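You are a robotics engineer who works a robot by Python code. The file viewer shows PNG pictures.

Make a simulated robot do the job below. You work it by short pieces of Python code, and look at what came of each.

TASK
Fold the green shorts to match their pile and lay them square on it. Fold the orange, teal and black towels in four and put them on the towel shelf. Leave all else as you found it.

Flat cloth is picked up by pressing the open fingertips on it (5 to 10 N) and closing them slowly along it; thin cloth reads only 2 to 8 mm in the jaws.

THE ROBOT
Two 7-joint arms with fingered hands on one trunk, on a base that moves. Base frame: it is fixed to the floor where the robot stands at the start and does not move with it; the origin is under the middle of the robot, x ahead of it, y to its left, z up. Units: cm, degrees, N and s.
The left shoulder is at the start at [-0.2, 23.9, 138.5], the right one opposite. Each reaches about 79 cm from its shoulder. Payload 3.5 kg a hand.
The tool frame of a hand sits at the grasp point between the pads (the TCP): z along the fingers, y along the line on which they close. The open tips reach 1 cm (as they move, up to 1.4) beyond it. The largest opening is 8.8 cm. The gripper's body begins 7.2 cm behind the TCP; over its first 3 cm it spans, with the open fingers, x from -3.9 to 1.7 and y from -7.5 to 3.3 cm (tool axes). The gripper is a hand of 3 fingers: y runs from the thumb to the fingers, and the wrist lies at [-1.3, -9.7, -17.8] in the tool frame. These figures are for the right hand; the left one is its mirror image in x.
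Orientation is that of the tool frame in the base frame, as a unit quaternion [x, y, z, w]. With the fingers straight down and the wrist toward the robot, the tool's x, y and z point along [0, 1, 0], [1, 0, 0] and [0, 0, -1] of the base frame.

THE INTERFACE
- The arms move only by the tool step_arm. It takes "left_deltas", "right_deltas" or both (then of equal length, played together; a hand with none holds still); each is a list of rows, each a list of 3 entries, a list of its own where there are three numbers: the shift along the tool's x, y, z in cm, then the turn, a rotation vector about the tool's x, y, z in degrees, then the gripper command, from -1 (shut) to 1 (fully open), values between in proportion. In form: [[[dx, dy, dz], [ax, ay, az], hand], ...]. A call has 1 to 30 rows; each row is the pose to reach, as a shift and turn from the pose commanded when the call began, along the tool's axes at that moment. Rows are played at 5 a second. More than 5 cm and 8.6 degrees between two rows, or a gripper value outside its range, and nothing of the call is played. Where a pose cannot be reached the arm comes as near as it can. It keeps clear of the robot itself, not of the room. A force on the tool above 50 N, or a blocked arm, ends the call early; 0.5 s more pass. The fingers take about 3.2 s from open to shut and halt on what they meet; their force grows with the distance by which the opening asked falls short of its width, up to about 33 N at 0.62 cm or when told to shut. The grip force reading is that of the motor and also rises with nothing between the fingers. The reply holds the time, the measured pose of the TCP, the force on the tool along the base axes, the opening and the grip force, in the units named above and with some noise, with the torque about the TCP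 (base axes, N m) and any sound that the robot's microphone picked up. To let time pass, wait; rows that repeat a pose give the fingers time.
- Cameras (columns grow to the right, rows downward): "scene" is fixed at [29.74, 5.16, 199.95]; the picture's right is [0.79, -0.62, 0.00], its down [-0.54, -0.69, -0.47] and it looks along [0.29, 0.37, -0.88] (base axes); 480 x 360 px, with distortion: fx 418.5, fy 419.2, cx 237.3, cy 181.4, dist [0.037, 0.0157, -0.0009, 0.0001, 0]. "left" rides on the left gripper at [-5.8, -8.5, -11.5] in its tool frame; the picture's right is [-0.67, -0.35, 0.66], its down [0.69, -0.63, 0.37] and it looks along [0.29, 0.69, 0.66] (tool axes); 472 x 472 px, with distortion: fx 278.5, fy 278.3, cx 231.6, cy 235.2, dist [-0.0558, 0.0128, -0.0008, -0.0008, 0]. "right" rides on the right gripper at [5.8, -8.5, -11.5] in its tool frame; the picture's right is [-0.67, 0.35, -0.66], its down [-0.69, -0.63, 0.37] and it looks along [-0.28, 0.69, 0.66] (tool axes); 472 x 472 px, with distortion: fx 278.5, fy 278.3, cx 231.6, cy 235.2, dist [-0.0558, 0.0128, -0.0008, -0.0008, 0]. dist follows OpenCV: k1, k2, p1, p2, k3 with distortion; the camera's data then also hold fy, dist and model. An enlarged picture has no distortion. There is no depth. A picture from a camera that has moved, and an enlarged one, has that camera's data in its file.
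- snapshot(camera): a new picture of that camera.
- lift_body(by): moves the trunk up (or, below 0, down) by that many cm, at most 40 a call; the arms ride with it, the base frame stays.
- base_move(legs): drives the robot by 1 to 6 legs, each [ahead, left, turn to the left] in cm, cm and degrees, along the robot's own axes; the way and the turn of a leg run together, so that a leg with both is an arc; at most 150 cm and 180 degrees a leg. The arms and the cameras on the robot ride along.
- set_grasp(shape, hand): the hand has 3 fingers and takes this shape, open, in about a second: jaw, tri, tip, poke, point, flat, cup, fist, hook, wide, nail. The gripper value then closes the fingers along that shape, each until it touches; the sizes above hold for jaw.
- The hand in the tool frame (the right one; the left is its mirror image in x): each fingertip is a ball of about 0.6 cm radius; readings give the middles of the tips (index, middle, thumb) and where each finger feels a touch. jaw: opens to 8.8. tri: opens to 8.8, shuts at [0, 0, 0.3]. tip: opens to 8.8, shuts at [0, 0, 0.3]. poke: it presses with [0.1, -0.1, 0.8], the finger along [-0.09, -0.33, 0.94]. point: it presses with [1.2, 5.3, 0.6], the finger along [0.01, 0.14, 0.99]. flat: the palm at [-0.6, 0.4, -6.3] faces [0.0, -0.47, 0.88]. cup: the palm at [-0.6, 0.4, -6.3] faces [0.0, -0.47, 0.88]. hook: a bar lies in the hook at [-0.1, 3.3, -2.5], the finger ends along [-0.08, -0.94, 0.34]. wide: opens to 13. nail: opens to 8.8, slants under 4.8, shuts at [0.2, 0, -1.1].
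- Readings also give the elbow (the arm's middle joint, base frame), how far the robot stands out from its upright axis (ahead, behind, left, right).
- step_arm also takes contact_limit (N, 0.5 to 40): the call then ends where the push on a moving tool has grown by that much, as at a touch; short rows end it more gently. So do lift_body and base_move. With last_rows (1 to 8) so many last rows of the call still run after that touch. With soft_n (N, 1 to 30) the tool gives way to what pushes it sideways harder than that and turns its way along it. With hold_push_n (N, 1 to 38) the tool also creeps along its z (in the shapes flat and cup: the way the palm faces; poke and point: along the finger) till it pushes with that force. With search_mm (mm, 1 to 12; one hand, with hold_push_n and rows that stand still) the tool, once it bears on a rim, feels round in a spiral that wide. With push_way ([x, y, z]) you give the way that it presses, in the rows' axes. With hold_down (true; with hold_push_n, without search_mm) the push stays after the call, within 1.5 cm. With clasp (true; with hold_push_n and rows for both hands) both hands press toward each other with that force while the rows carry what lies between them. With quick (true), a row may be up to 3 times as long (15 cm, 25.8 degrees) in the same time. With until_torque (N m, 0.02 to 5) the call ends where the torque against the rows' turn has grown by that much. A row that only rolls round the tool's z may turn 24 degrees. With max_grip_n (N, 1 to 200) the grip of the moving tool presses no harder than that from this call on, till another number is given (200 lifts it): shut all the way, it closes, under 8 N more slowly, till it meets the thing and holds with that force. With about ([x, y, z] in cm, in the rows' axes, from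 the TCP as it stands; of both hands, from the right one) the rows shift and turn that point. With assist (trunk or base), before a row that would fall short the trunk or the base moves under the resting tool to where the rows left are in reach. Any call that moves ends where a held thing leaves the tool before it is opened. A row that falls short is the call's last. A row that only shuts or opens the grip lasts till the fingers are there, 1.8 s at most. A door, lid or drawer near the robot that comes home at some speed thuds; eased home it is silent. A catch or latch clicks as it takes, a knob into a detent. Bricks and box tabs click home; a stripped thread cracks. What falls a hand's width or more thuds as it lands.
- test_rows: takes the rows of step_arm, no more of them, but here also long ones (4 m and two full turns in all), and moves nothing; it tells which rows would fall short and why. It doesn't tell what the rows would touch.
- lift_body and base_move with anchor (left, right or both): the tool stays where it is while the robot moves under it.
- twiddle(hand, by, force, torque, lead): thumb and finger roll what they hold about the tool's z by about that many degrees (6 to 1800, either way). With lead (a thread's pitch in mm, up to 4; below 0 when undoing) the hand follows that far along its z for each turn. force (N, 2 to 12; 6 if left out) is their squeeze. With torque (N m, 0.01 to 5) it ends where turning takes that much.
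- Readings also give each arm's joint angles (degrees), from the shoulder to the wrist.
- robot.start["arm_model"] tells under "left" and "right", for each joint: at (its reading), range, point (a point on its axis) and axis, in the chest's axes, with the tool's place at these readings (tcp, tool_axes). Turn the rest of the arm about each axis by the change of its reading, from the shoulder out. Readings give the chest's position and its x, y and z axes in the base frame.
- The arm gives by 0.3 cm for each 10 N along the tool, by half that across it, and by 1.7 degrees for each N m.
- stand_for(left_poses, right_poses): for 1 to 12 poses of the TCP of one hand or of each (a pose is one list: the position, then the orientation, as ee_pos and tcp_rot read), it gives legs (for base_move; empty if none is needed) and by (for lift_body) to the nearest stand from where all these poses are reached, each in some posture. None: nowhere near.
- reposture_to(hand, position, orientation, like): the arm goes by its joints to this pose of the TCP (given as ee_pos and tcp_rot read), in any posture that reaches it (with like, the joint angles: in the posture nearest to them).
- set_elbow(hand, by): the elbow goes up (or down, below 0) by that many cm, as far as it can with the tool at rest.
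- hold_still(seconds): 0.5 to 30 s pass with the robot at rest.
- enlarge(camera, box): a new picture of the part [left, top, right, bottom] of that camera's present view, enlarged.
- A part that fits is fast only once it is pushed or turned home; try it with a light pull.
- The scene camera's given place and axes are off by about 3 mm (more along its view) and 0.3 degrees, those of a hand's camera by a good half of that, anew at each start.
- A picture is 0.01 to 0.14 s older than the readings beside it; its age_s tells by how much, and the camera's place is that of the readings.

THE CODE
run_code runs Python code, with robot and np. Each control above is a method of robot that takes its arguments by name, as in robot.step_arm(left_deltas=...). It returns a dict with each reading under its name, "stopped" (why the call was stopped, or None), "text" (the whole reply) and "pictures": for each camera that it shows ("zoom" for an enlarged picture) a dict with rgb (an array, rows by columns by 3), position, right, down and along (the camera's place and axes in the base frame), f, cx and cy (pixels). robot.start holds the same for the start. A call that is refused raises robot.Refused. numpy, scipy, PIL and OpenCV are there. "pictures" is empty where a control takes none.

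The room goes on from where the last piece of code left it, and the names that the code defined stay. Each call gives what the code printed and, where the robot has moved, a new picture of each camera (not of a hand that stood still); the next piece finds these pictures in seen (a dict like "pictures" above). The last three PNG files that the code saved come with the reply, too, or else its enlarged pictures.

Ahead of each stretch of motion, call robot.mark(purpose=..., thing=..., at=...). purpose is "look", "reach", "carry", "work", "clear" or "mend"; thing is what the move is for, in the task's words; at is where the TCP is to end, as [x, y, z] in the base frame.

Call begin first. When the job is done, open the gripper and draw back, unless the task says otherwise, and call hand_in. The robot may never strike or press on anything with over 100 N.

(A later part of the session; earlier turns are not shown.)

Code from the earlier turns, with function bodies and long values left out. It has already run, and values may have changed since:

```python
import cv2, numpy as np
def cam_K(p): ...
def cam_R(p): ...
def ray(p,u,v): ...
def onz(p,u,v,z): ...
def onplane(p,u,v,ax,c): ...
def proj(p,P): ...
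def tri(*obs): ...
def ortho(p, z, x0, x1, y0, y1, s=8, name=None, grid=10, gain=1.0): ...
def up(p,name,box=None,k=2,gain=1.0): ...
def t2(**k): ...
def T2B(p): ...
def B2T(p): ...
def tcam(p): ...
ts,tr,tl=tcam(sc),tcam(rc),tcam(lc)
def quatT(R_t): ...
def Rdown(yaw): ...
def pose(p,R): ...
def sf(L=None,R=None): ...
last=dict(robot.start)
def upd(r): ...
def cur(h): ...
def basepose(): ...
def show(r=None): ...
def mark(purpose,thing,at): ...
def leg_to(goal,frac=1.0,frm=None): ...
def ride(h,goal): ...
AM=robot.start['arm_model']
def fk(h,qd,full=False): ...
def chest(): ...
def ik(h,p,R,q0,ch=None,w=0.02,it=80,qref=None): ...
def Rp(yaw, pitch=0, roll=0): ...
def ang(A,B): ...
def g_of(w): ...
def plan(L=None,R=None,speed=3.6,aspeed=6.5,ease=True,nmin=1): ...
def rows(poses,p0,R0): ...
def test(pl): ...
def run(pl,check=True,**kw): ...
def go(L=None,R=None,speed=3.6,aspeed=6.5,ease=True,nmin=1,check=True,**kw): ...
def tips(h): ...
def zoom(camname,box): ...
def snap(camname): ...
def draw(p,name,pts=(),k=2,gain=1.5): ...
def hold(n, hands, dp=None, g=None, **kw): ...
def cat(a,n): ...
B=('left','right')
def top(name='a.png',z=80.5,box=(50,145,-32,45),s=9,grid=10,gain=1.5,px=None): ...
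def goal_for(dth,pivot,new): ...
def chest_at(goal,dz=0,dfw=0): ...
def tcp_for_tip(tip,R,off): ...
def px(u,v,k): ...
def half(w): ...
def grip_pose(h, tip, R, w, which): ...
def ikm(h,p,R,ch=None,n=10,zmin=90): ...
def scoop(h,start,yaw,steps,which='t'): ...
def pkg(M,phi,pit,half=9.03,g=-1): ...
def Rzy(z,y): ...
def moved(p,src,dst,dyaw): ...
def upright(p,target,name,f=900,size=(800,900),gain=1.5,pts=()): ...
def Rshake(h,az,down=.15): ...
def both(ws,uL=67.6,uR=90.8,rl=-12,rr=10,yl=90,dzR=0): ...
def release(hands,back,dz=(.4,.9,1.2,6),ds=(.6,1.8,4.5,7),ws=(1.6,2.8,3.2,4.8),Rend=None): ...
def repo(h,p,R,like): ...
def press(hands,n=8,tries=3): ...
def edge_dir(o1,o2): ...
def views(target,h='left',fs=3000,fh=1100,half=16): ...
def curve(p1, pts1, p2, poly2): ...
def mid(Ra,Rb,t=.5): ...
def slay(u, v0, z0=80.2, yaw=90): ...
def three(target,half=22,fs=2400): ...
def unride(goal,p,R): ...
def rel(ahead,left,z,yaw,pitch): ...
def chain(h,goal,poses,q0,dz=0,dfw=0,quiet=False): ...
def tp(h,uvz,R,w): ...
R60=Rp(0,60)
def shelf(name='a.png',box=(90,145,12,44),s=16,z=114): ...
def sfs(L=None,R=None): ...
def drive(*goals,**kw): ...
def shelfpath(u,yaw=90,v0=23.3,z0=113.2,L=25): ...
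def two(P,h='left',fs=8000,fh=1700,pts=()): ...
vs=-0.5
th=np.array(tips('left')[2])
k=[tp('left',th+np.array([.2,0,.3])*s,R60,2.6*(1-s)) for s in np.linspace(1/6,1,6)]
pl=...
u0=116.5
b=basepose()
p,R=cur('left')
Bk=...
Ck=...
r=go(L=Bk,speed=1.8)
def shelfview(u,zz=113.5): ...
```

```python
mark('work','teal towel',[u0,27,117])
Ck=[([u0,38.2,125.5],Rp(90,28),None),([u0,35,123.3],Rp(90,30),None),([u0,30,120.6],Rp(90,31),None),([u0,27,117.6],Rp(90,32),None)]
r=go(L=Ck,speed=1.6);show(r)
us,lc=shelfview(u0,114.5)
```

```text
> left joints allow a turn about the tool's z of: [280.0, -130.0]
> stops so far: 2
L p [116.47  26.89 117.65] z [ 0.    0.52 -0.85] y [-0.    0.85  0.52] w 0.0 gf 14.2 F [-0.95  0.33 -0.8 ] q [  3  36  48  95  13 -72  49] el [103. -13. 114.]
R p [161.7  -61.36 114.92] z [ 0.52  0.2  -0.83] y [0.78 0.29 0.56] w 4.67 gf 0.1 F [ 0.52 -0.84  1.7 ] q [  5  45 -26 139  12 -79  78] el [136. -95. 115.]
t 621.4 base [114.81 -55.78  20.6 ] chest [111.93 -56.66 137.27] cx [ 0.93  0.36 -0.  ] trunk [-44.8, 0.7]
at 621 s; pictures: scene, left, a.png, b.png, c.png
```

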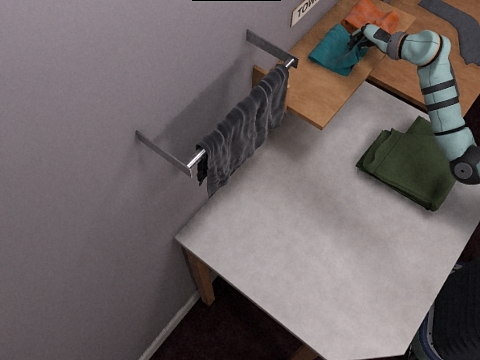

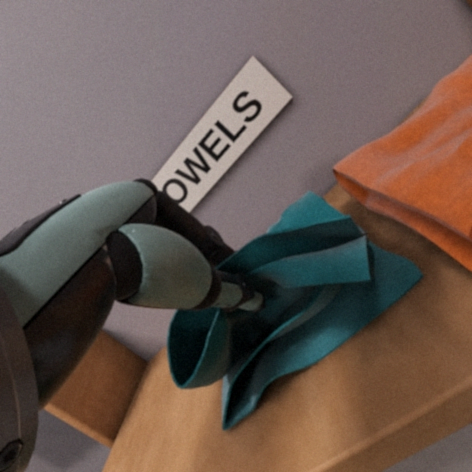

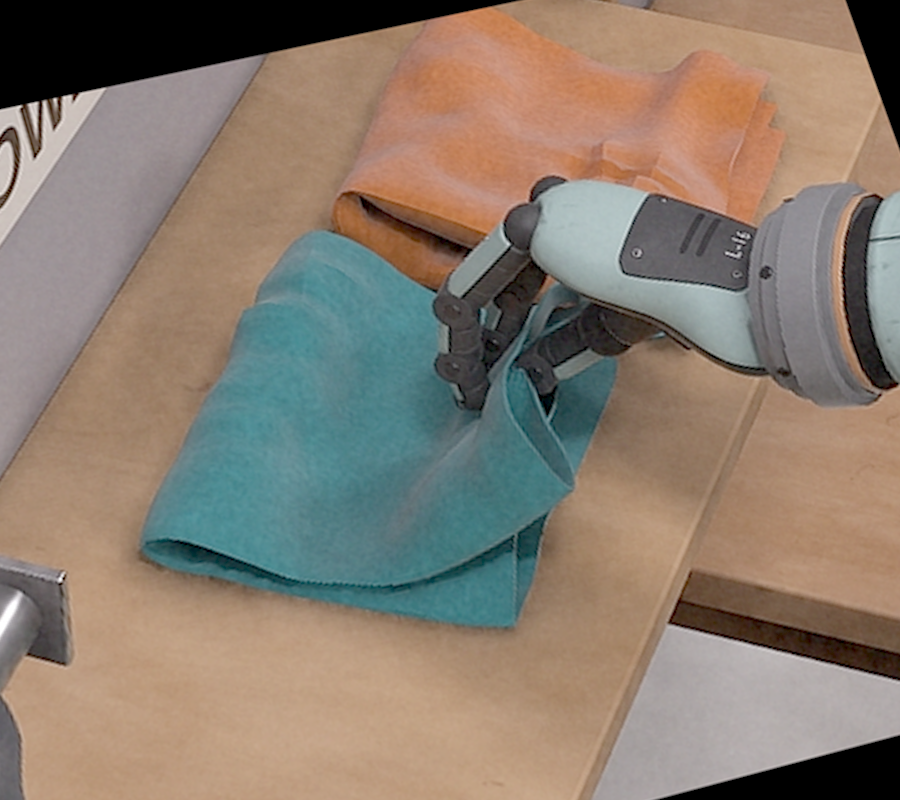

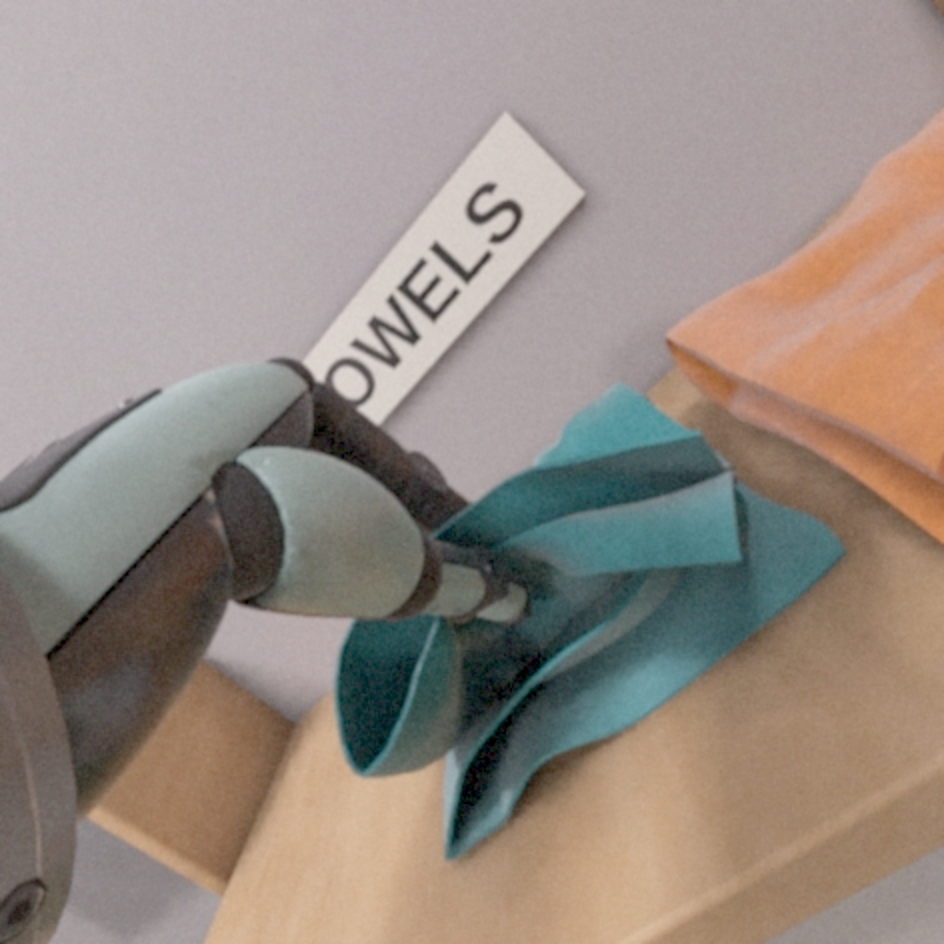

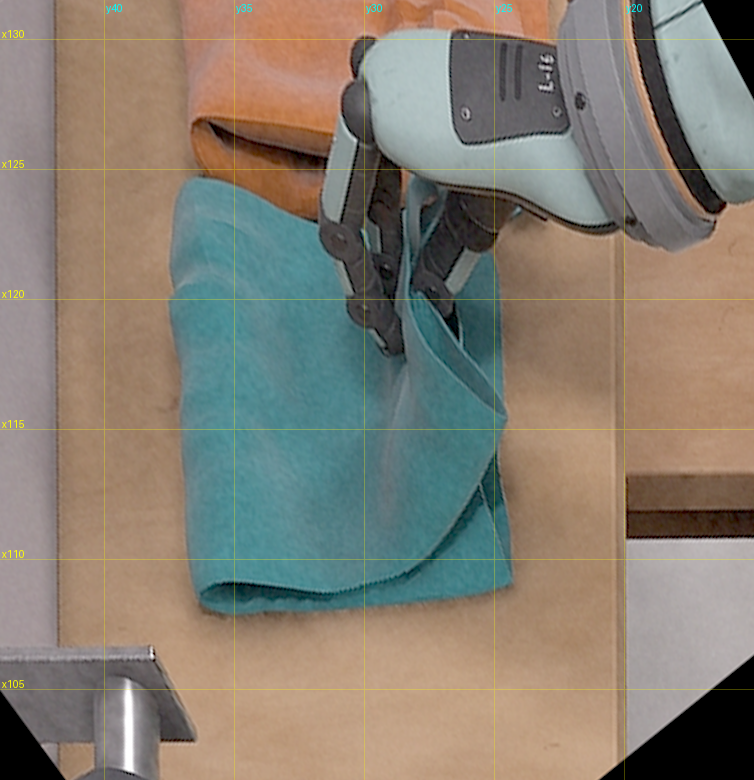

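```python
mark('work','teal towel',[u0-.3,28.3,116])
r=go(L=[([u0-.2,27.2,116.4],Rp(90,34),None),([u0-.3,28.3,115.9],Rp(90,38),None)],speed=.9,aspeed=3);show(r)
lc0=snap('left');draw(lc0,'d.png',gain=1.9)
mark('clear','teal towel',[u0,18,120])
r=run(release(['left'],[0,-1,0],dz=(.4,.8,1.2,4),ds=(.7,2.0,5.5,10.5),ws=(1.6,2.8,3.2,4.2)));show(r)
us,lc=shelfview(u0,114.5)
```

```text
> left joints allow a turn about the tool's z of: [60.0, -140.0]
> stops so far: 2
L p [116.26  28.3  115.92] z [-0.    0.62 -0.78] y [-0.    0.78  0.62] w 0.0 gf 13.6 F [-1.36 -0.09 -0.4 ] q [  1  35  46  91   2 -58  51] el [103. -14. 114.]
R p [161.69 -61.36 114.92] z [ 0.52  0.2  -0.83] y [0.78 0.29 0.56] w 4.67 gf 0.1 F [ 0.5  -0.94  1.7 ] q [  5  45 -26 139  12 -79  78] el [136. -95. 115.]
t 622.6 base [114.81 -55.78  20.6 ] chest [111.93 -56.68 137.27] cx [ 0.93  0.36 -0.  ] trunk [-44.8, 0.7]
> left joints allow a turn about the tool's z of: [320.0, -170.0]
> stops so far: 2
L p [116.24  17.85 119.9 ] z [ 0.    0.62 -0.78] y [-0.    0.78  0.62] w 4.06 gf 0.0 F [-1.78  0.31 -1.2 ] q [ -3  23  47 120   8 -78  51] el [102. -20. 111.]
R p [161.69 -61.41 114.92] z [ 0.52  0.2  -0.83] y [0.78 0.29 0.56] w 4.67 gf 0.1 F [ 0.3  -0.89  0.6 ] q [  5  45 -26 139  12 -79  78] el [136. -95. 116.]
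t 625.1 base [114.81 -55.78  20.6 ] chest [111.92 -56.73 137.31] cx [ 0.93  0.36 -0.  ] trunk [-44.8, 0.7]
at 625 s; pictures: scene, left, a.png, b.png, c.png
```

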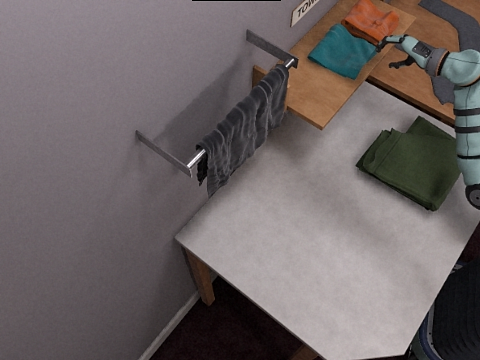

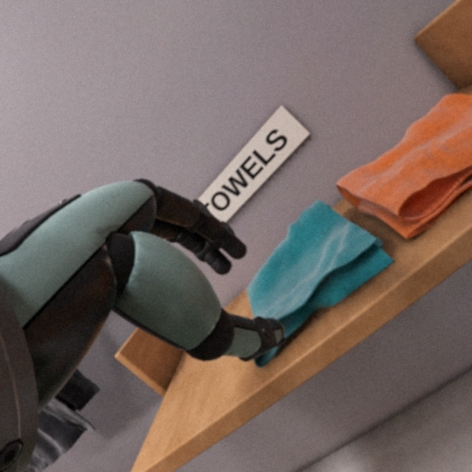

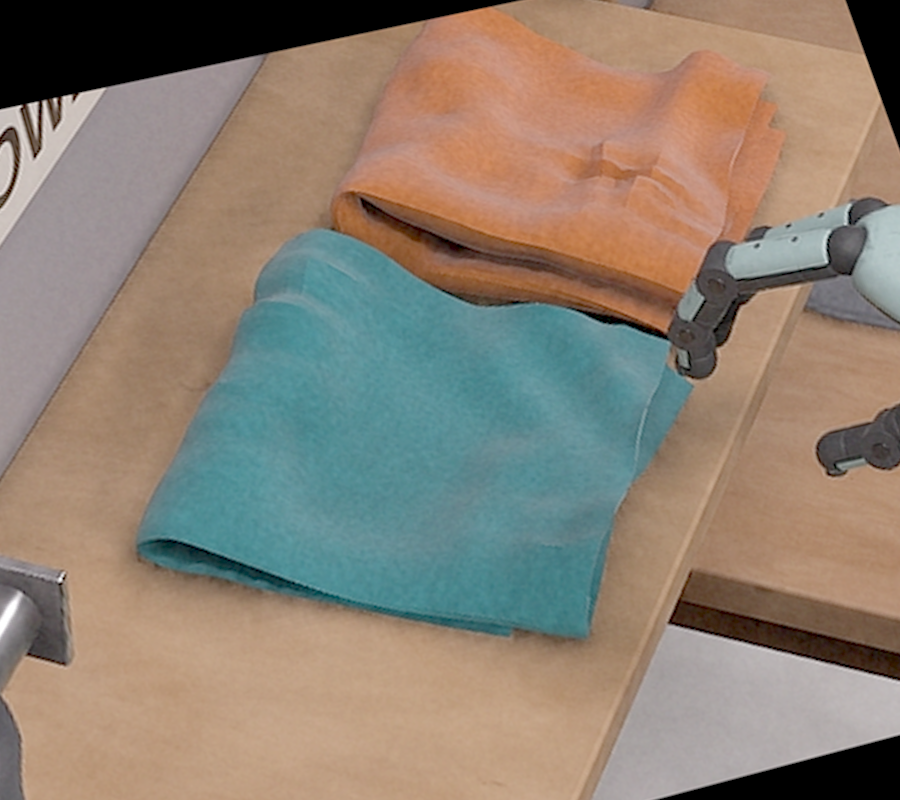

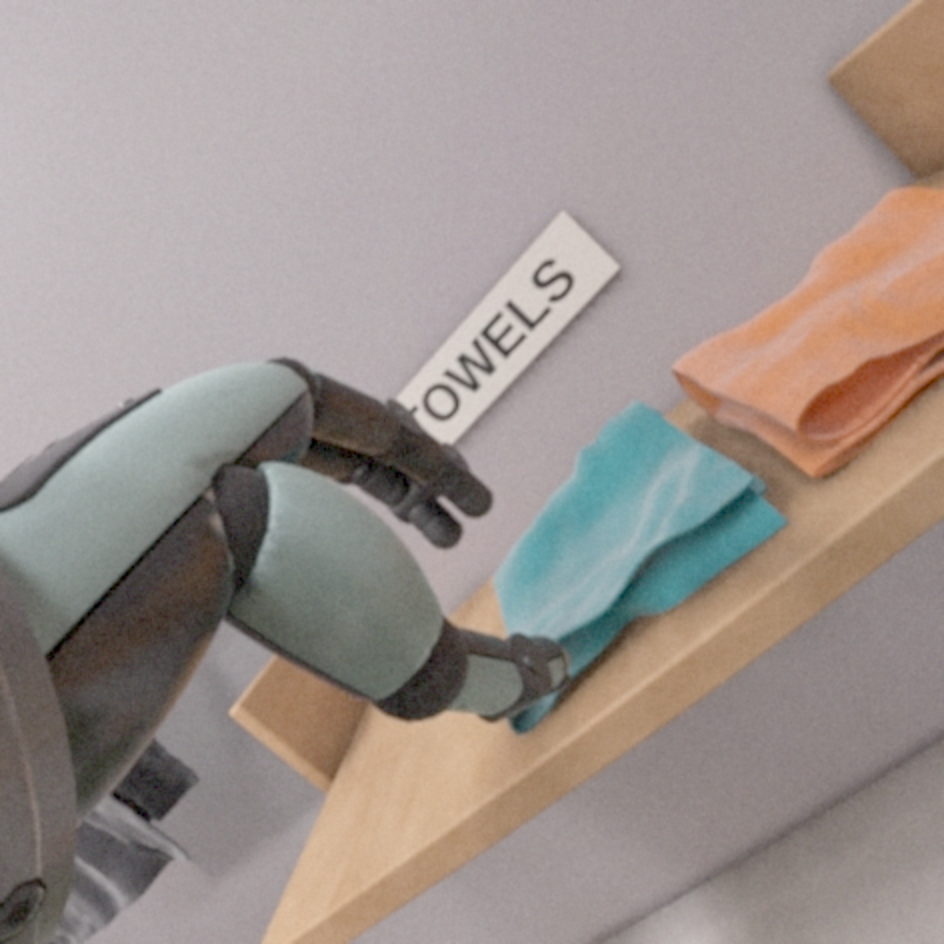

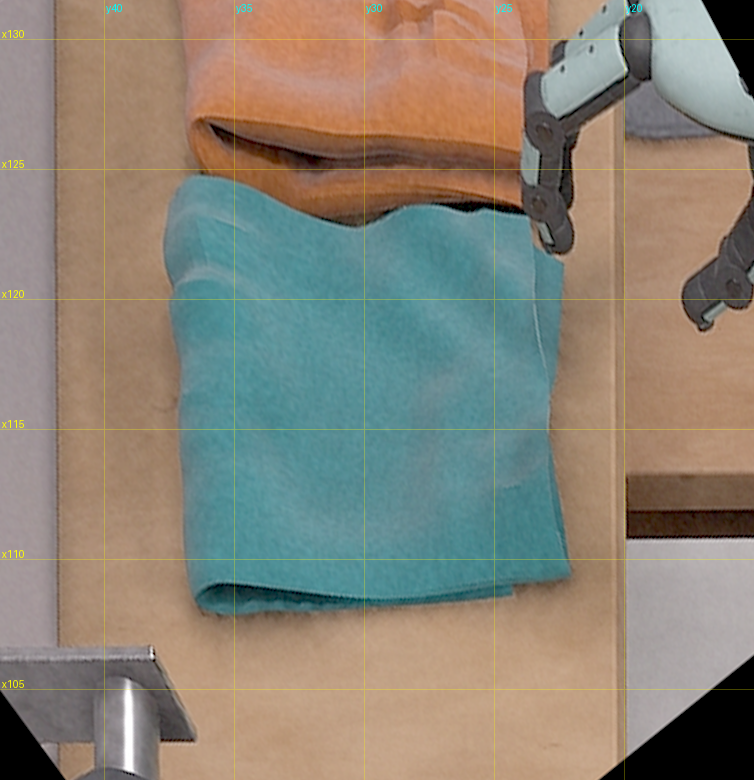

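```python
for pit in (105,115,125):
    for yw in (90,80):
        Lp=[([59.5,28.7,120.5],Rp(yw,pit)),([59.5,28.5,117],Rp(yw,pit))];Rp_=[([82.3,29,119],Rp(180-yw,pit)),([82.3,28.8,115.5],Rp(180-yw,pit))]
        print(pit,yw,sfs(L=Lp,R=Rp_))
uv=proj(ts,[[71,29,125]])[0];print(uv)
z=zoom('scene',[170,45,325,200]);us=upright(z,[71,29,125],'a.png',f=2100,size=(900,900),gain=2.2,pts=[[57.6,28.1,118.2],[84.3,28.5,116.7],[57.9,30.9,119.8]])
```

```text
105 90 (array([34. , 10. , 20.6]), '-30.0')
105 80 (array([34. , 10. , 20.6]), '-30.0')
115 90 (array([34. , 10. , 20.6]), '-30.0')
115 80 (array([34. , 10. , 20.6]), '-30.0')
125 90 (array([34. , 10. , 20.6]), '-30.0')
125 80 (array([34. , 10. , 20.6]), '-30.0')
[244.91 137.69]
at 625 s; pictures: scene, a.png
```

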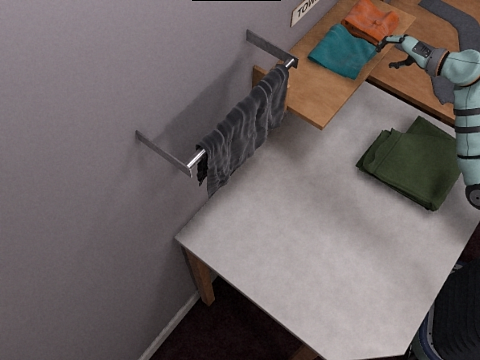

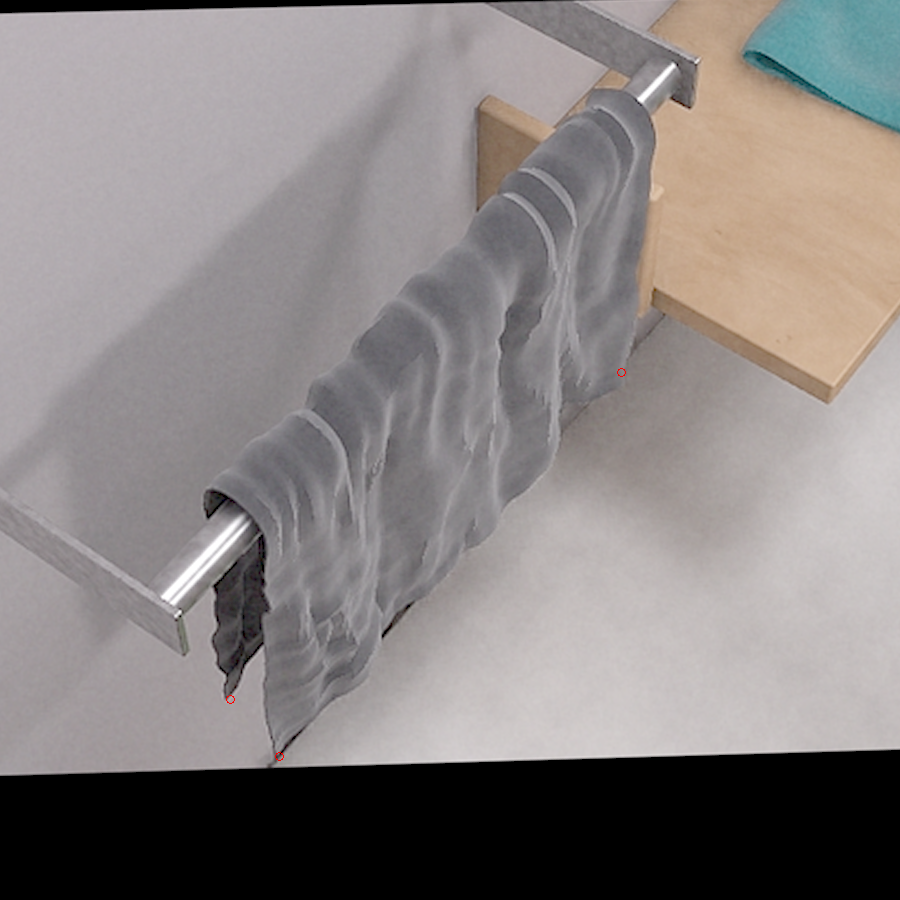

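```python
pL=rel(56,13,128,0,95);pR=rel(56,-13,128,0,95)
mark('reach','black towel',[71,6,128])
pl=plan(L=[([132,8,123],Rp(65,55),None),(pL[0],pL[1],g_of(4.4))],R=[([166,-57,120],Rp(21,55),None),(pR[0],pR[1],g_of(4.4))],aspeed=6.5);print(test(pl),len(pl['left']))
r=run(pl);show(r)
r=drive([92,-58,58],[71,-51,90])
lc=snap('left');draw(lc,'b.png',gain=2);rc=snap('right');draw(rc,'c.png',gain=2)
Lp=[([59.5,28.7,120.5],Rp(90,115)),([59.5,28.5,117],Rp(90,115))];Rp_=[([82.3,29,119],Rp(90,115)),([82.3,28.8,115.5],Rp(90,115))]
print(sfs(L=Lp,R=Rp_))
```

```text
every row is in reach 19
> left joints allow a turn about the tool's z of: [110.0, -40.0]
> right joints allow a turn about the tool's z of: [70.0, -310.0]
> stops so far: 2
L p [162.8  -23.88 127.94] z [0.93 0.36 0.09] y [-0.08 -0.03  1.  ] w 4.29 gf 0.0 F [-2.06 -0.44  0.6 ] q [  22   14  -26   95 -102  -45  131] el [119. -23. 111.]
R p [171.93 -48.28 127.99] z [0.93 0.35 0.09] y [-0.08 -0.03  1.  ] w 4.47 gf 0.1 F [-0.69  0.57  1.9 ] q [ 28  25 -37  96 -84 -59 130] el [143. -81. 114.]
t 629.3 base [114.81 -55.78  20.6 ] chest [112.15 -56.73 137.38] cx [ 0.93  0.36 -0.  ] trunk [-44.8, 0.7]
L p [ 60.16   6.46 127.84] z [0.03 1.   0.08] y [-0.   -0.08  1.  ] w 4.29 gf 0.0 F [ 1.1  -2.31  0.8 ] q [  22   14  -26   95 -102  -45  131] el [ 43. -34. 111.]
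R p [ 86.22   5.4  128.01] z [0.04 1.   0.09] y [-0.   -0.09  1.  ] w 4.47 gf 0.1 F [-1.01 -0.79  2.3 ] q [ 28  25 -37  96 -84 -59 130] el [105. -34. 114.]
t 633.4 base [ 70.84 -50.29  88.2 ] chest [ 70.94 -53.   137.38] cx [ 0.03  1.   -0.  ] trunk [-44.8, 0.6]
> stops so far: 2
(array([ 78.8, -35.5, 103.2]), '-30.0')
at 633 s; pictures: scene, right, left, b.png, c.png
```

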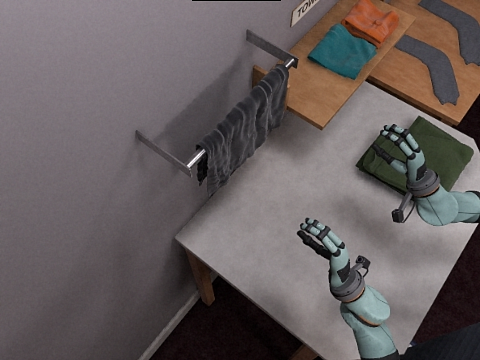

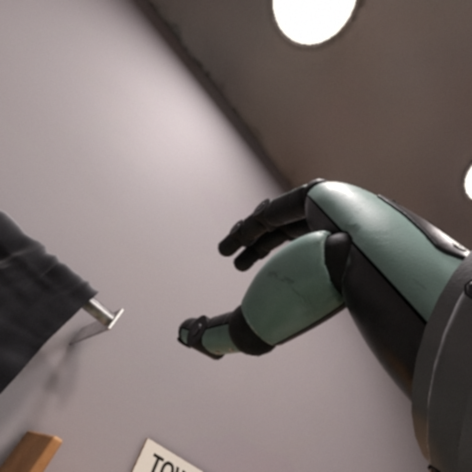

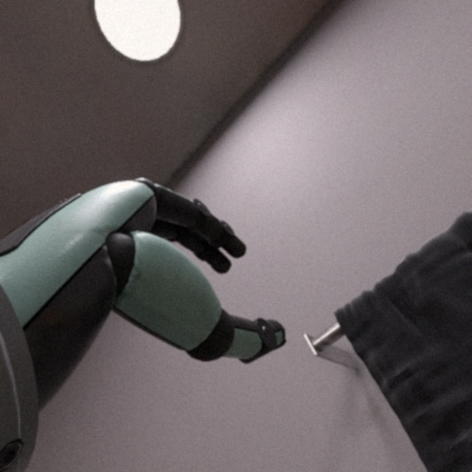

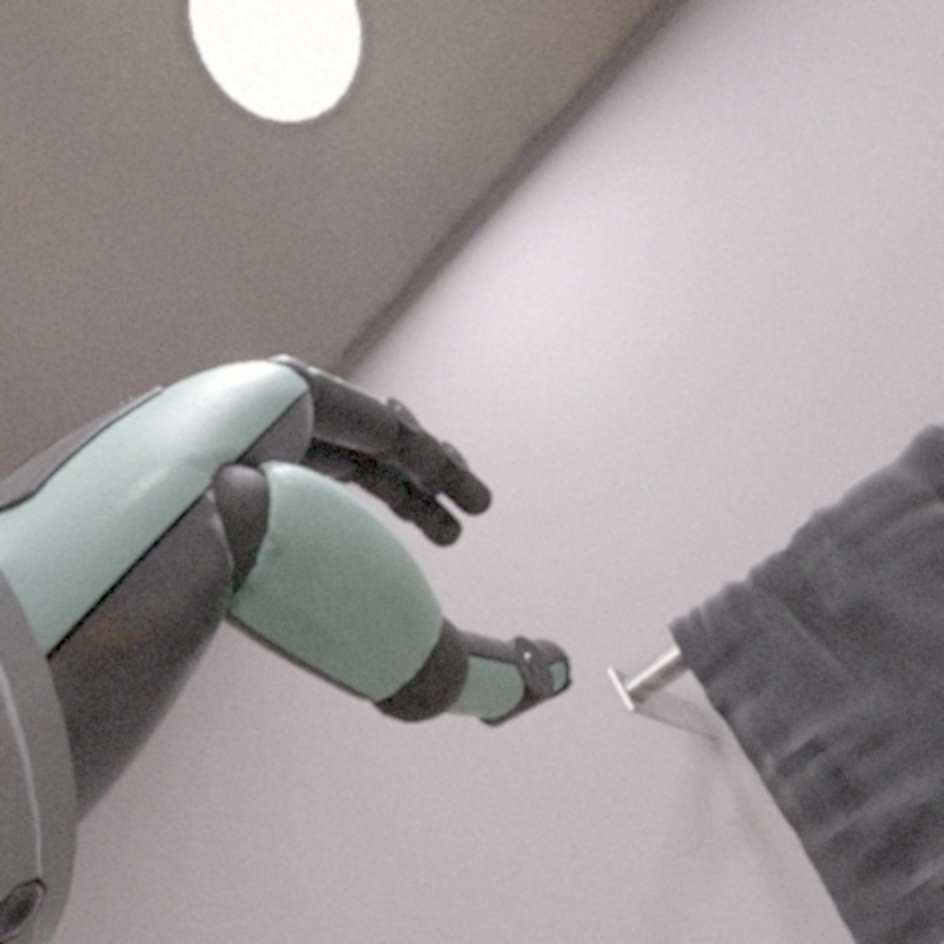

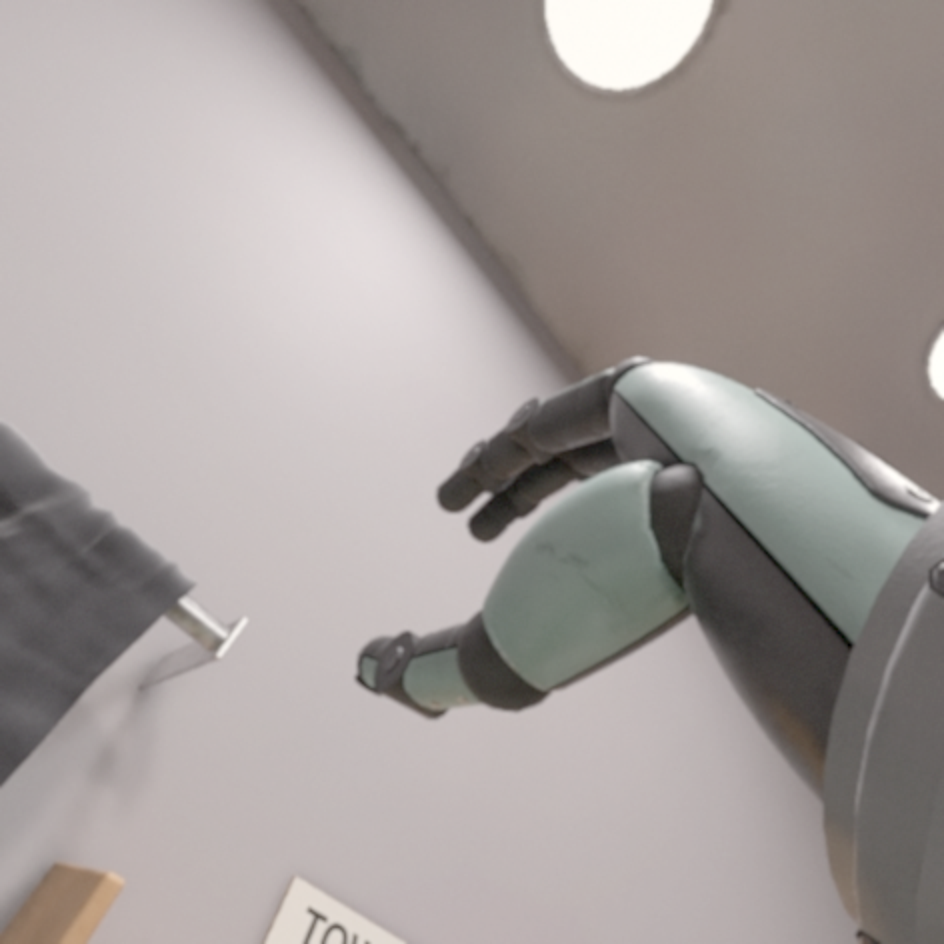

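```python
us,lc,rc=three([71,29,124],half=20,fs=2000)
show(last)
```

```text
L p [ 60.16   6.46 127.84] z [0.03 1.   0.08] y [-0.   -0.08  1.  ] w 4.29 gf 0.0 F [ 1.1  -2.31  0.8 ] q [  22   14  -26   95 -102  -45  131] el [ 43. -34. 111.]
R p [ 86.22   5.4  128.01] z [0.04 1.   0.09] y [-0.   -0.09  1.  ] w 4.47 gf 0.1 F [-1.01 -0.79  2.3 ] q [ 28  25 -37  96 -84 -59 130] el [105. -34. 114.]
t 633.4 base [ 70.84 -50.29  88.2 ] chest [ 70.94 -53.   137.38] cx [ 0.03  1.   -0.  ] trunk [-44.8, 0.6]
at 633 s; pictures: a.png, b.png, c.png
```

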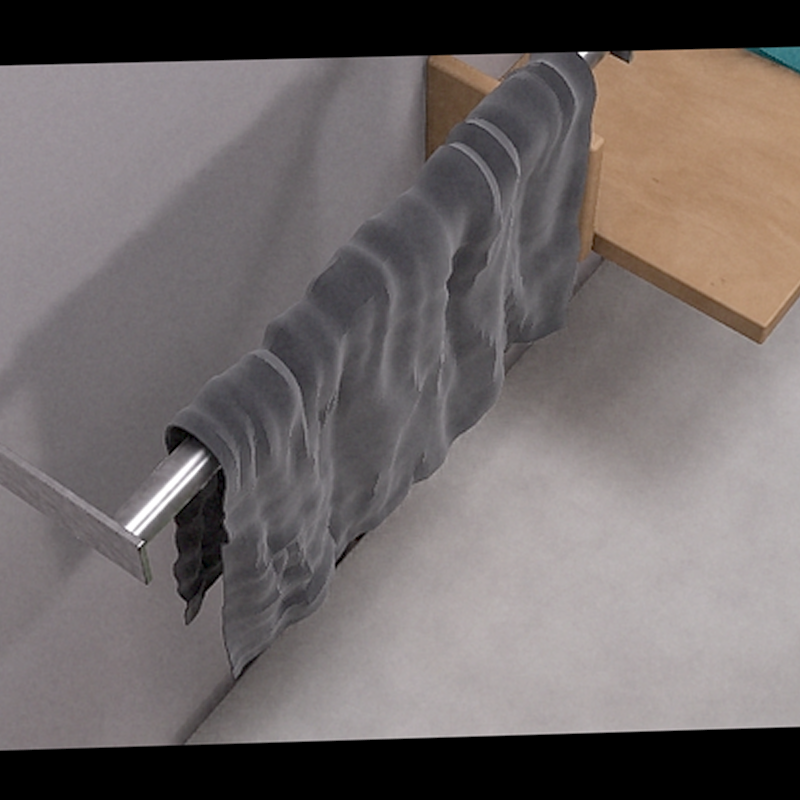

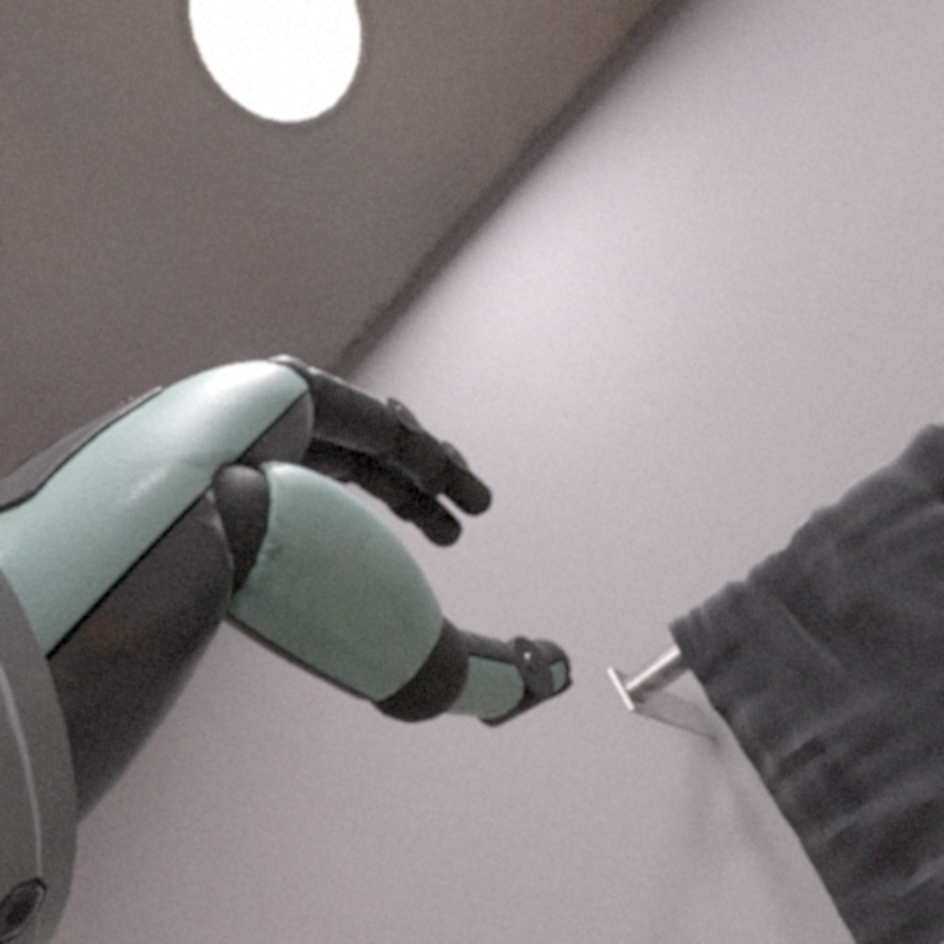

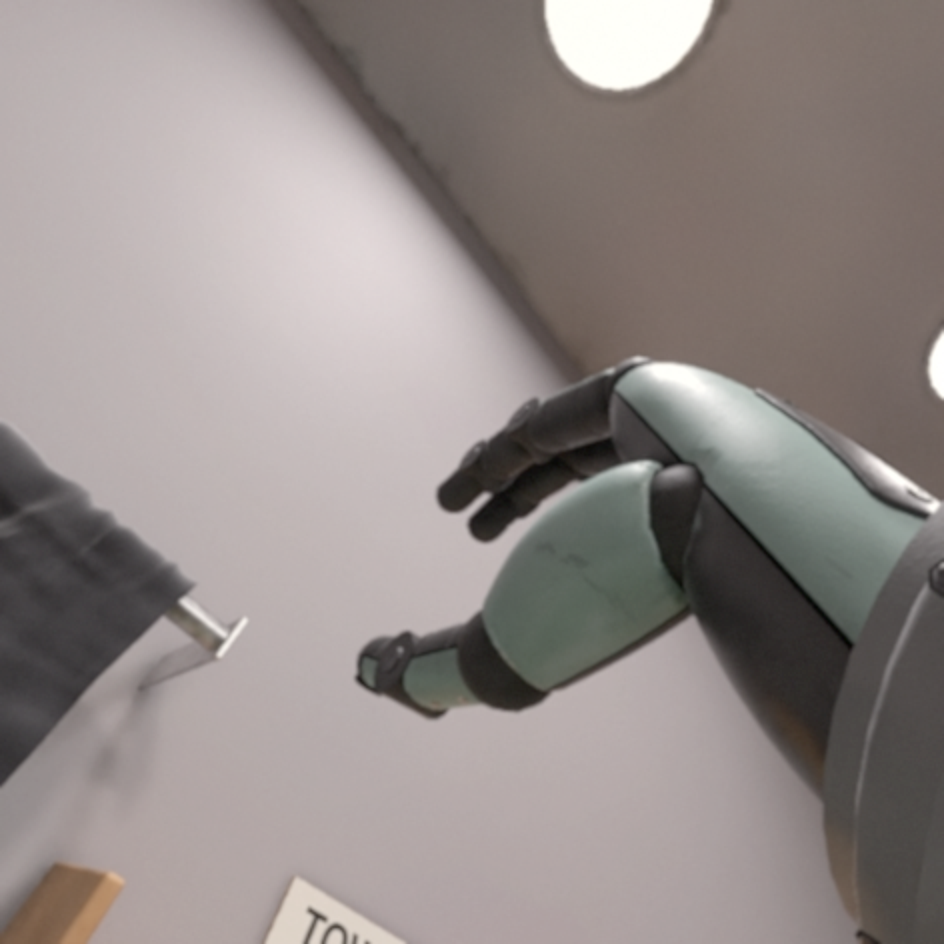

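```python
print(tri((us,143,540),(lc,*px(612,670,2))))
print(tri((us,148,584),(lc,*px(632,710,2))))
for a in [(128,522),(185,470),(237,677),(188,625),(563,331),(335,575),(420,480),(500,405),(508,343)]:
    print(a,[onplane(us,*a,1,v).round(1) for v in (27,28,29.5,31)])
print(onplane(lc,*px(632,690,2),1,29.5),onplane(lc,*px(680,657,2),1,29.5),onplane(rc,*px(180,610,2),1,29.5),onplane(rc,*px(225,640,2),1,29.5))
print(tri((us,135,520),(lc,*px(632,690,2))))
s=shelf('b.png',box=(85,145,12,44),s=16,z=114)
z=zoom('scene',[*(proj(ts,[[60,29,124]])[0]-30),*(proj(ts,[[60,29,124]])[0]+30)]);uz=upright(z,[60,29,124],'a.png',f=4500,size=(800,900),gain=2)
```

```text
(array([ 54.41,  28.7 , 134.36]), [0.08, 0.08])
(array([ 54.2 ,  28.59, 131.53]), [0.02, 0.02])
(128, 522) [array([ 52.6,  27. , 140. ]), array([ 53.4,  28. , 137.9]), array([ 54.6,  29.5, 134.8]), array([ 55.8,  31. , 131.6])]
(185, 470) [array([ 55.6,  27. , 139.6]), array([ 56.5,  28. , 137.5]), array([ 57.8,  29.5, 134.3]), array([ 59.2,  31. , 131.2])]
(237, 677) [array([ 56.6,  27. , 121.4]), array([ 57.5,  28. , 118.7]), array([ 58.9,  29.5, 114.6]), array([ 60.3,  31. , 110.5])]
(188, 625) [array([ 54.4,  27. , 129.5]), array([ 55.3,  28. , 127.1]), array([ 56.5,  29.5, 123.4]), array([ 57.8,  31. , 119.8])]
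(563, 331) [array([ 81.9,  27. , 119.1]), array([ 83.7,  28. , 116.2]), array([ 86.4,  29.5, 112. ]), array([ 89.1,  31. , 107.8])]
(335, 575) [array([ 63.5,  27. , 120.6]), array([ 64.6,  28. , 117.8]), array([ 66.4,  29.5, 113.7]), array([ 68.1,  31. , 109.5])]
(420, 480) [array([ 69.9,  27. , 120.4]), array([ 71.3,  28. , 117.6]), array([ 73.4,  29.5, 113.5]), array([ 75.4,  31. , 109.3])]
(500, 405) [array([ 76.5,  27. , 118.9]), array([ 78.1,  28. , 116.1]), array([ 80.5,  29.5, 111.8]), array([ 82.9,  31. , 107.6])]
(508, 343) [array([ 76.8,  27. , 123.7]), array([ 78.4,  28. , 121.1]), array([ 80.8,  29.5, 117.1]), array([ 83.2,  31. , 113.1])]
[ 54.56  29.5  132.89] [ 58.28  29.5  132.78] [ 85.14  29.5  133.25] [ 88.44  29.5  133.53]
(array([ 54.88,  29.92, 133.24]), [0.49, 0.49])
at 633 s; pictures: b.png, a.png
```

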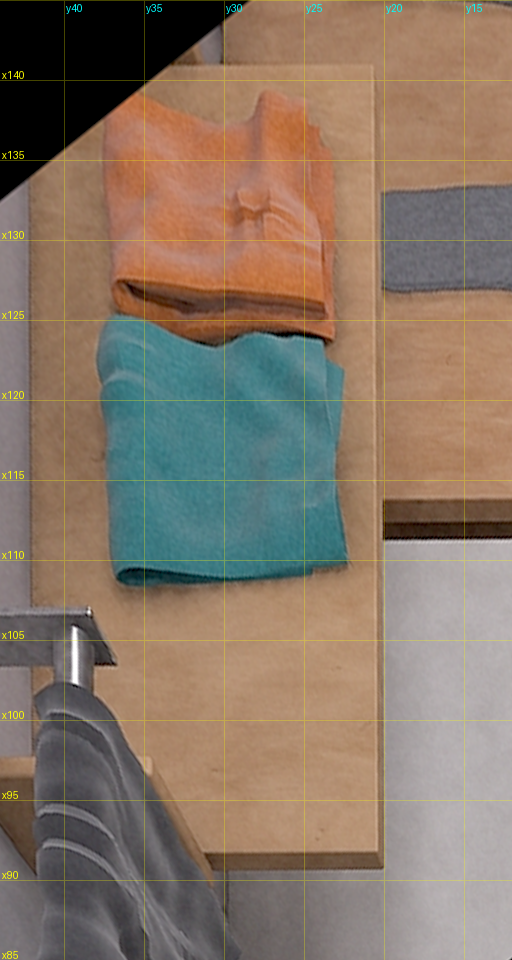

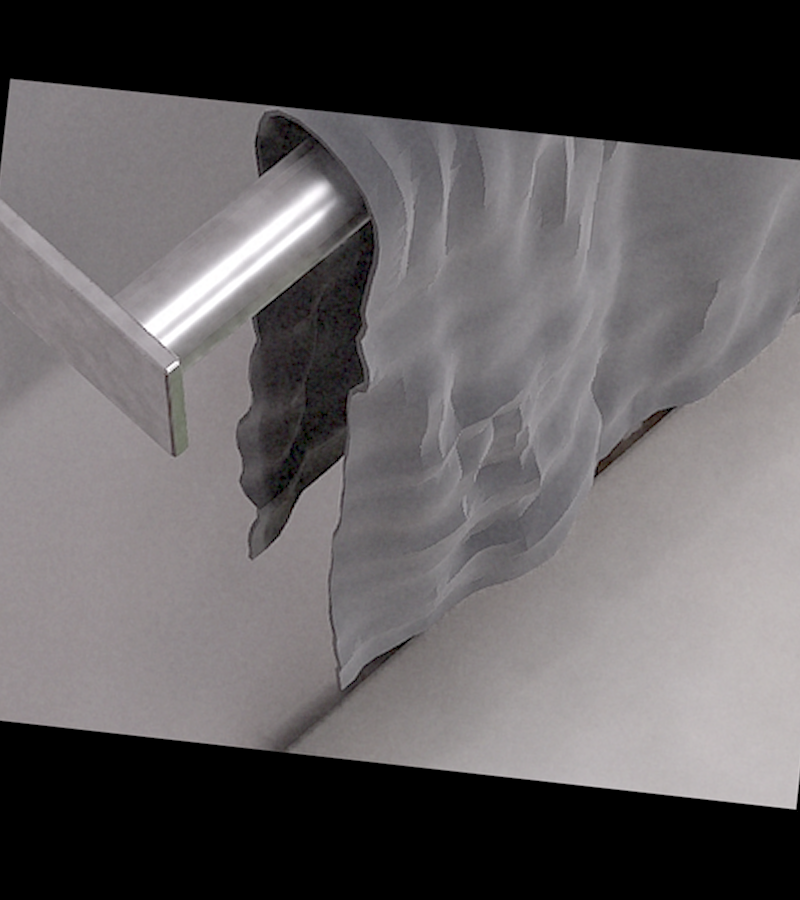

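```python
Rg=Rp(90,113)
for base,dz in (([71,-40,90],-24),([71,-40,90],-28),([71,-39,90],-30)):
    print(base,dz)
    for h,u in (('left',59.5),('right',82.3)):
        ps=[([u,17,122],Rp(90,100)),([u,23,117.5],Rp(90,108)),tp(h,[u,29.6,115.5],Rg,4.4)[:2],tp(h,[u,29.6,119.5],Rg,4.4)[:2],([u,20,126],Rp(90,95))]
        chain(h,base,ps,last[h+'_joint angles'],dz=dz)
print(sfs(L=[tp('left',[59.5,29.6,115.5],Rg,4.4)[:2],tp('left',[59.5,29.6,119.5],Rg,4.4)[:2]],R=[tp('right',[82.3,29.6,115.5],Rg,4.4)[:2],tp('right',[82.3,29.6,119.5],Rg,4.4)[:2]]))
print(last['text'])
```

```text
[71, -40, 90] -24
   [ 59.5  17.  122. ] [ 37.  10. -16. 105. -75. -31.  91.] 0.0 0.1 el [ 45. -17.  91.]
   [ 59.5  23.  117.5] [  44.   15.  -23.   79. -106.  -49.  141.] 0.0 0.0 el [ 44. -14.  94.]
   [ 59.5  28.2 118. ] [  57.   13.  -25.   53. -111.  -64.  163.] 0.0 0.0 el [ 47. -11. 100.]
   [ 59.5  28.2 122. ] [  59.   15.  -24.   57. -109.  -58.  158.] 0.0 0.0 el [ 46. -10. 101.]
   [ 59.5  20.  126. ] [ 48.  18. -19. 101. -49. -42.  82.] 0.0 0.1 el [ 43. -13.  97.]
   [ 82.3  17.  122. ] [ 43.  22. -28. 104. -63. -49. 101.] 0.0 0.0 el [102. -15.  95.]
   [ 82.3  23.  117.5] [ 48.  20. -33.  78. -91. -58. 139.] 0.0 0.0 el [101. -13.  97.]
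   [ 82.3  28.2 118. ] [ 60.  16. -35.  52. -98. -69. 162.] 0.0 0.0 el [ 97. -10. 101.]
   [ 82.3  28.2 122. ] [ 62.  18. -34.  56. -96. -64. 156.] 0.0 0.0 el [ 97.  -9. 103.]
   [ 82.3  20.  126. ] [ 50.  19. -22. 100. -49. -45.  85.] 0.0 0.0 el [100. -13.  97.]
[71, -40, 90] -28
   [ 59.5  17.  122. ] [ 44.  16. -18. 106. -59. -38.  84.] 0.0 0.1 el [ 43. -15.  91.]
   [ 59.5  23.  117.5] [ 47.  16. -22.  82. -99. -45. 133.] 0.0 0.0 el [ 44. -13.  92.]
   [ 59.5  28.2 118. ] [  59.   15.  -25.   57. -107.  -59.  157.] 0.0 0.0 el [ 46. -10.  97.]
   [ 59.5  28.2 122. ] [  62.   16.  -24.   60. -106.  -53.  152.] 0.0 0.0 el [46. -9. 99.]
   [ 59.5  20.  126. ] [ 55.  22. -21. 101. -39. -47.  80.] 0.0 0.1 el [ 42. -11.  96.]
   [ 82.3  17.  122. ] [ 47.  22. -26. 105. -55. -49.  93.] 0.0 0.0 el [102. -13.  93.]
   [ 82.3  23.  117.5] [ 51.  20. -30.  81. -89. -53. 133.] 0.0 0.0 el [100. -12.  94.]
   [ 82.3  28.2 118. ] [ 62.  17. -33.  56. -97. -64. 156.] 0.0 0.0 el [97. -9. 98.]
   [ 82.3  28.2 122. ] [ 65.  19. -32.  59. -94. -59. 151.] 0.0 0.0 el [ 98.  -9. 100.]
   [ 82.3  20.  126. ] [ 55.  20. -20. 100. -41. -46.  79.] 0.0 0.0 el [100. -11.  96.]
[71, -39, 90] -30
   [ 59.5  17.  122. ] [ 46.  19. -20. 109. -51. -43.  81.] 0.0 0.1 el [ 42. -13.  90.]
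   [ 59.5  23.  117.5] [ 48.  17. -22.  86. -94. -43. 127.] 0.0 0.0 el [ 43. -12.  90.]
   [ 59.5  28.2 118. ] [  59.   17.  -25.   63. -104.  -55.  152.] 0.0 0.0 el [45. -9. 95.]
   [ 59.5  28.2 122. ] [  62.   17.  -23.   65. -103.  -50.  146.] 0.0 0.0 el [45. -8. 97.]
   [ 59.5  20.  126. ] [ 57.  24. -22. 103. -33. -50.  78.] 0.0 0.1 el [41. -9. 96.]
   [ 82.3  17.  122. ] [ 49.  22. -25. 108. -49. -50.  87.] 0.0 0.0 el [102. -12.  92.]
   [ 82.3  23.  117.5] [ 51.  20. -28.  85. -86. -50. 127.] 0.0 0.0 el [101. -11.  92.]
   [ 82.3  28.2 118. ] [ 61.  19. -32.  62. -96. -60. 151.] 0.0 0.0 el [98. -9. 96.]
   [ 82.3  28.2 122. ] [ 64.  20. -31.  64. -93. -56. 146.] 0.0 0.0 el [98. -8. 98.]
   [ 82.3  20.  126. ] [ 57.  20. -20. 102. -35. -48.  75.] 0.0 0.0 el [100.  -9.  95.]
(array([ 78.8, -35.5, 103.2]), '-30.0')
time_s: 633.4
left_ee_pos: [57.09, 20.03, 127.84]
left_tcp_rot: [-0.067, 0.674, 0.733, -0.072]
left_contact_force: [1.6, -2.0, 0.8]
left_ft_torque: [-0.55, 0.06, 0.28]
left_width: 4.29
left_grasp_force: 0.0
left_shape: jaw
left_fingertips: [[-0.49, 2.85, 0.34], [0.86, 2.73, 0.4], [-0.01, -2.8, 0.19]]
left_joint angles: [22.1, 13.9, -26.1, 95.0, -102.4, -45.0, 131.2]
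left_elbow: [49.3, -23.3, 111.1]
right_ee_pos: [82.71, 24.95, 128.01]
right_tcp_rot: [-0.065, 0.672, 0.734, -0.07]
right_contact_force: [-0.8, -1.0, 2.3]
right_ft_torque: [-0.15, -0.03, -0.18]
right_width: 4.47
right_grasp_force: 0.1
right_shape: jaw
right_fingertips: [[0.47, 2.8, 0.33], [-0.92, 2.85, 0.39], [0.02, -2.89, 0.31]]
right_joint angles: [27.5, 24.6, -37.4, 96.1, -83.9, -59.2, 130.1]
right_elbow: [110.3, -8.6, 113.8]
trunk travel left (down, up): [-44.8, 0.6]
robot x, y, heading: [80.45, -32.79, 101.4]
stands out: [58.0, 25.0, 36.0, 41.0]
chest position: [81.17, -35.4, 137.38]
chest axes: [[-0.1958, 0.9806, -0.0023], [-0.9806, -0.1958, -0.0018], [-0.0022, 0.002, 1.0]]
stops so far: 2
at 633 s; pictures: scene
```

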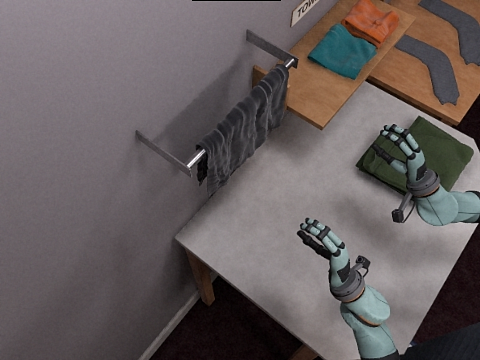

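```python
print(AM['left']['range'])
for h in B: chain(h,basepose(),[cur(h)],last[h+'_joint angles'],dz=-30)
mark('reach','black towel',cur('left')[0])
r=upd(robot.lift_body(by=-29,anchor='both'));show(r)
```

```text
[[-66.0, 170.0], [-23.0, 147.0], [-147.0, 147.0], [2.0, 144.0], [-164.0, 164.0], [-164.0, 164.0], [-172.0, 172.0]]
   [ 60.2   6.5 127.8] [ 58.  29. -23. 109. -24. -57.  77.] 0.0 0.0 el [ 39. -20.  97.]
   [ 86.2   5.4 128. ] [ 57.  28. -21. 110. -25. -56.  74.] 0.0 0.0 el [104. -22.  96.]
L p [ 60.43   6.46 127.99] z [0.03 1.   0.09] y [-0.   -0.09  1.  ] w 4.29 gf 0.0 F [-0.51 -1.73  1.2 ] q [ 65  16  -9 125 -14 -59  47] el [ 47. -14.  91.]
R p [ 86.51   5.45 128.09] z [0.04 1.   0.09] y [-0.   -0.09  1.  ] w 4.47 gf 0.1 F [-0.53 -0.49  1.8 ] q [ 67  30 -16 126 -14 -68  64] el [104. -15.  94.]
t 638.3 base [ 70.86 -50.29  88.2 ] chest [ 71.45 -45.86 107.57] cx [ 0.03  0.97 -0.23] trunk [-15.8, 29.6]
at 638 s; pictures: scene
```

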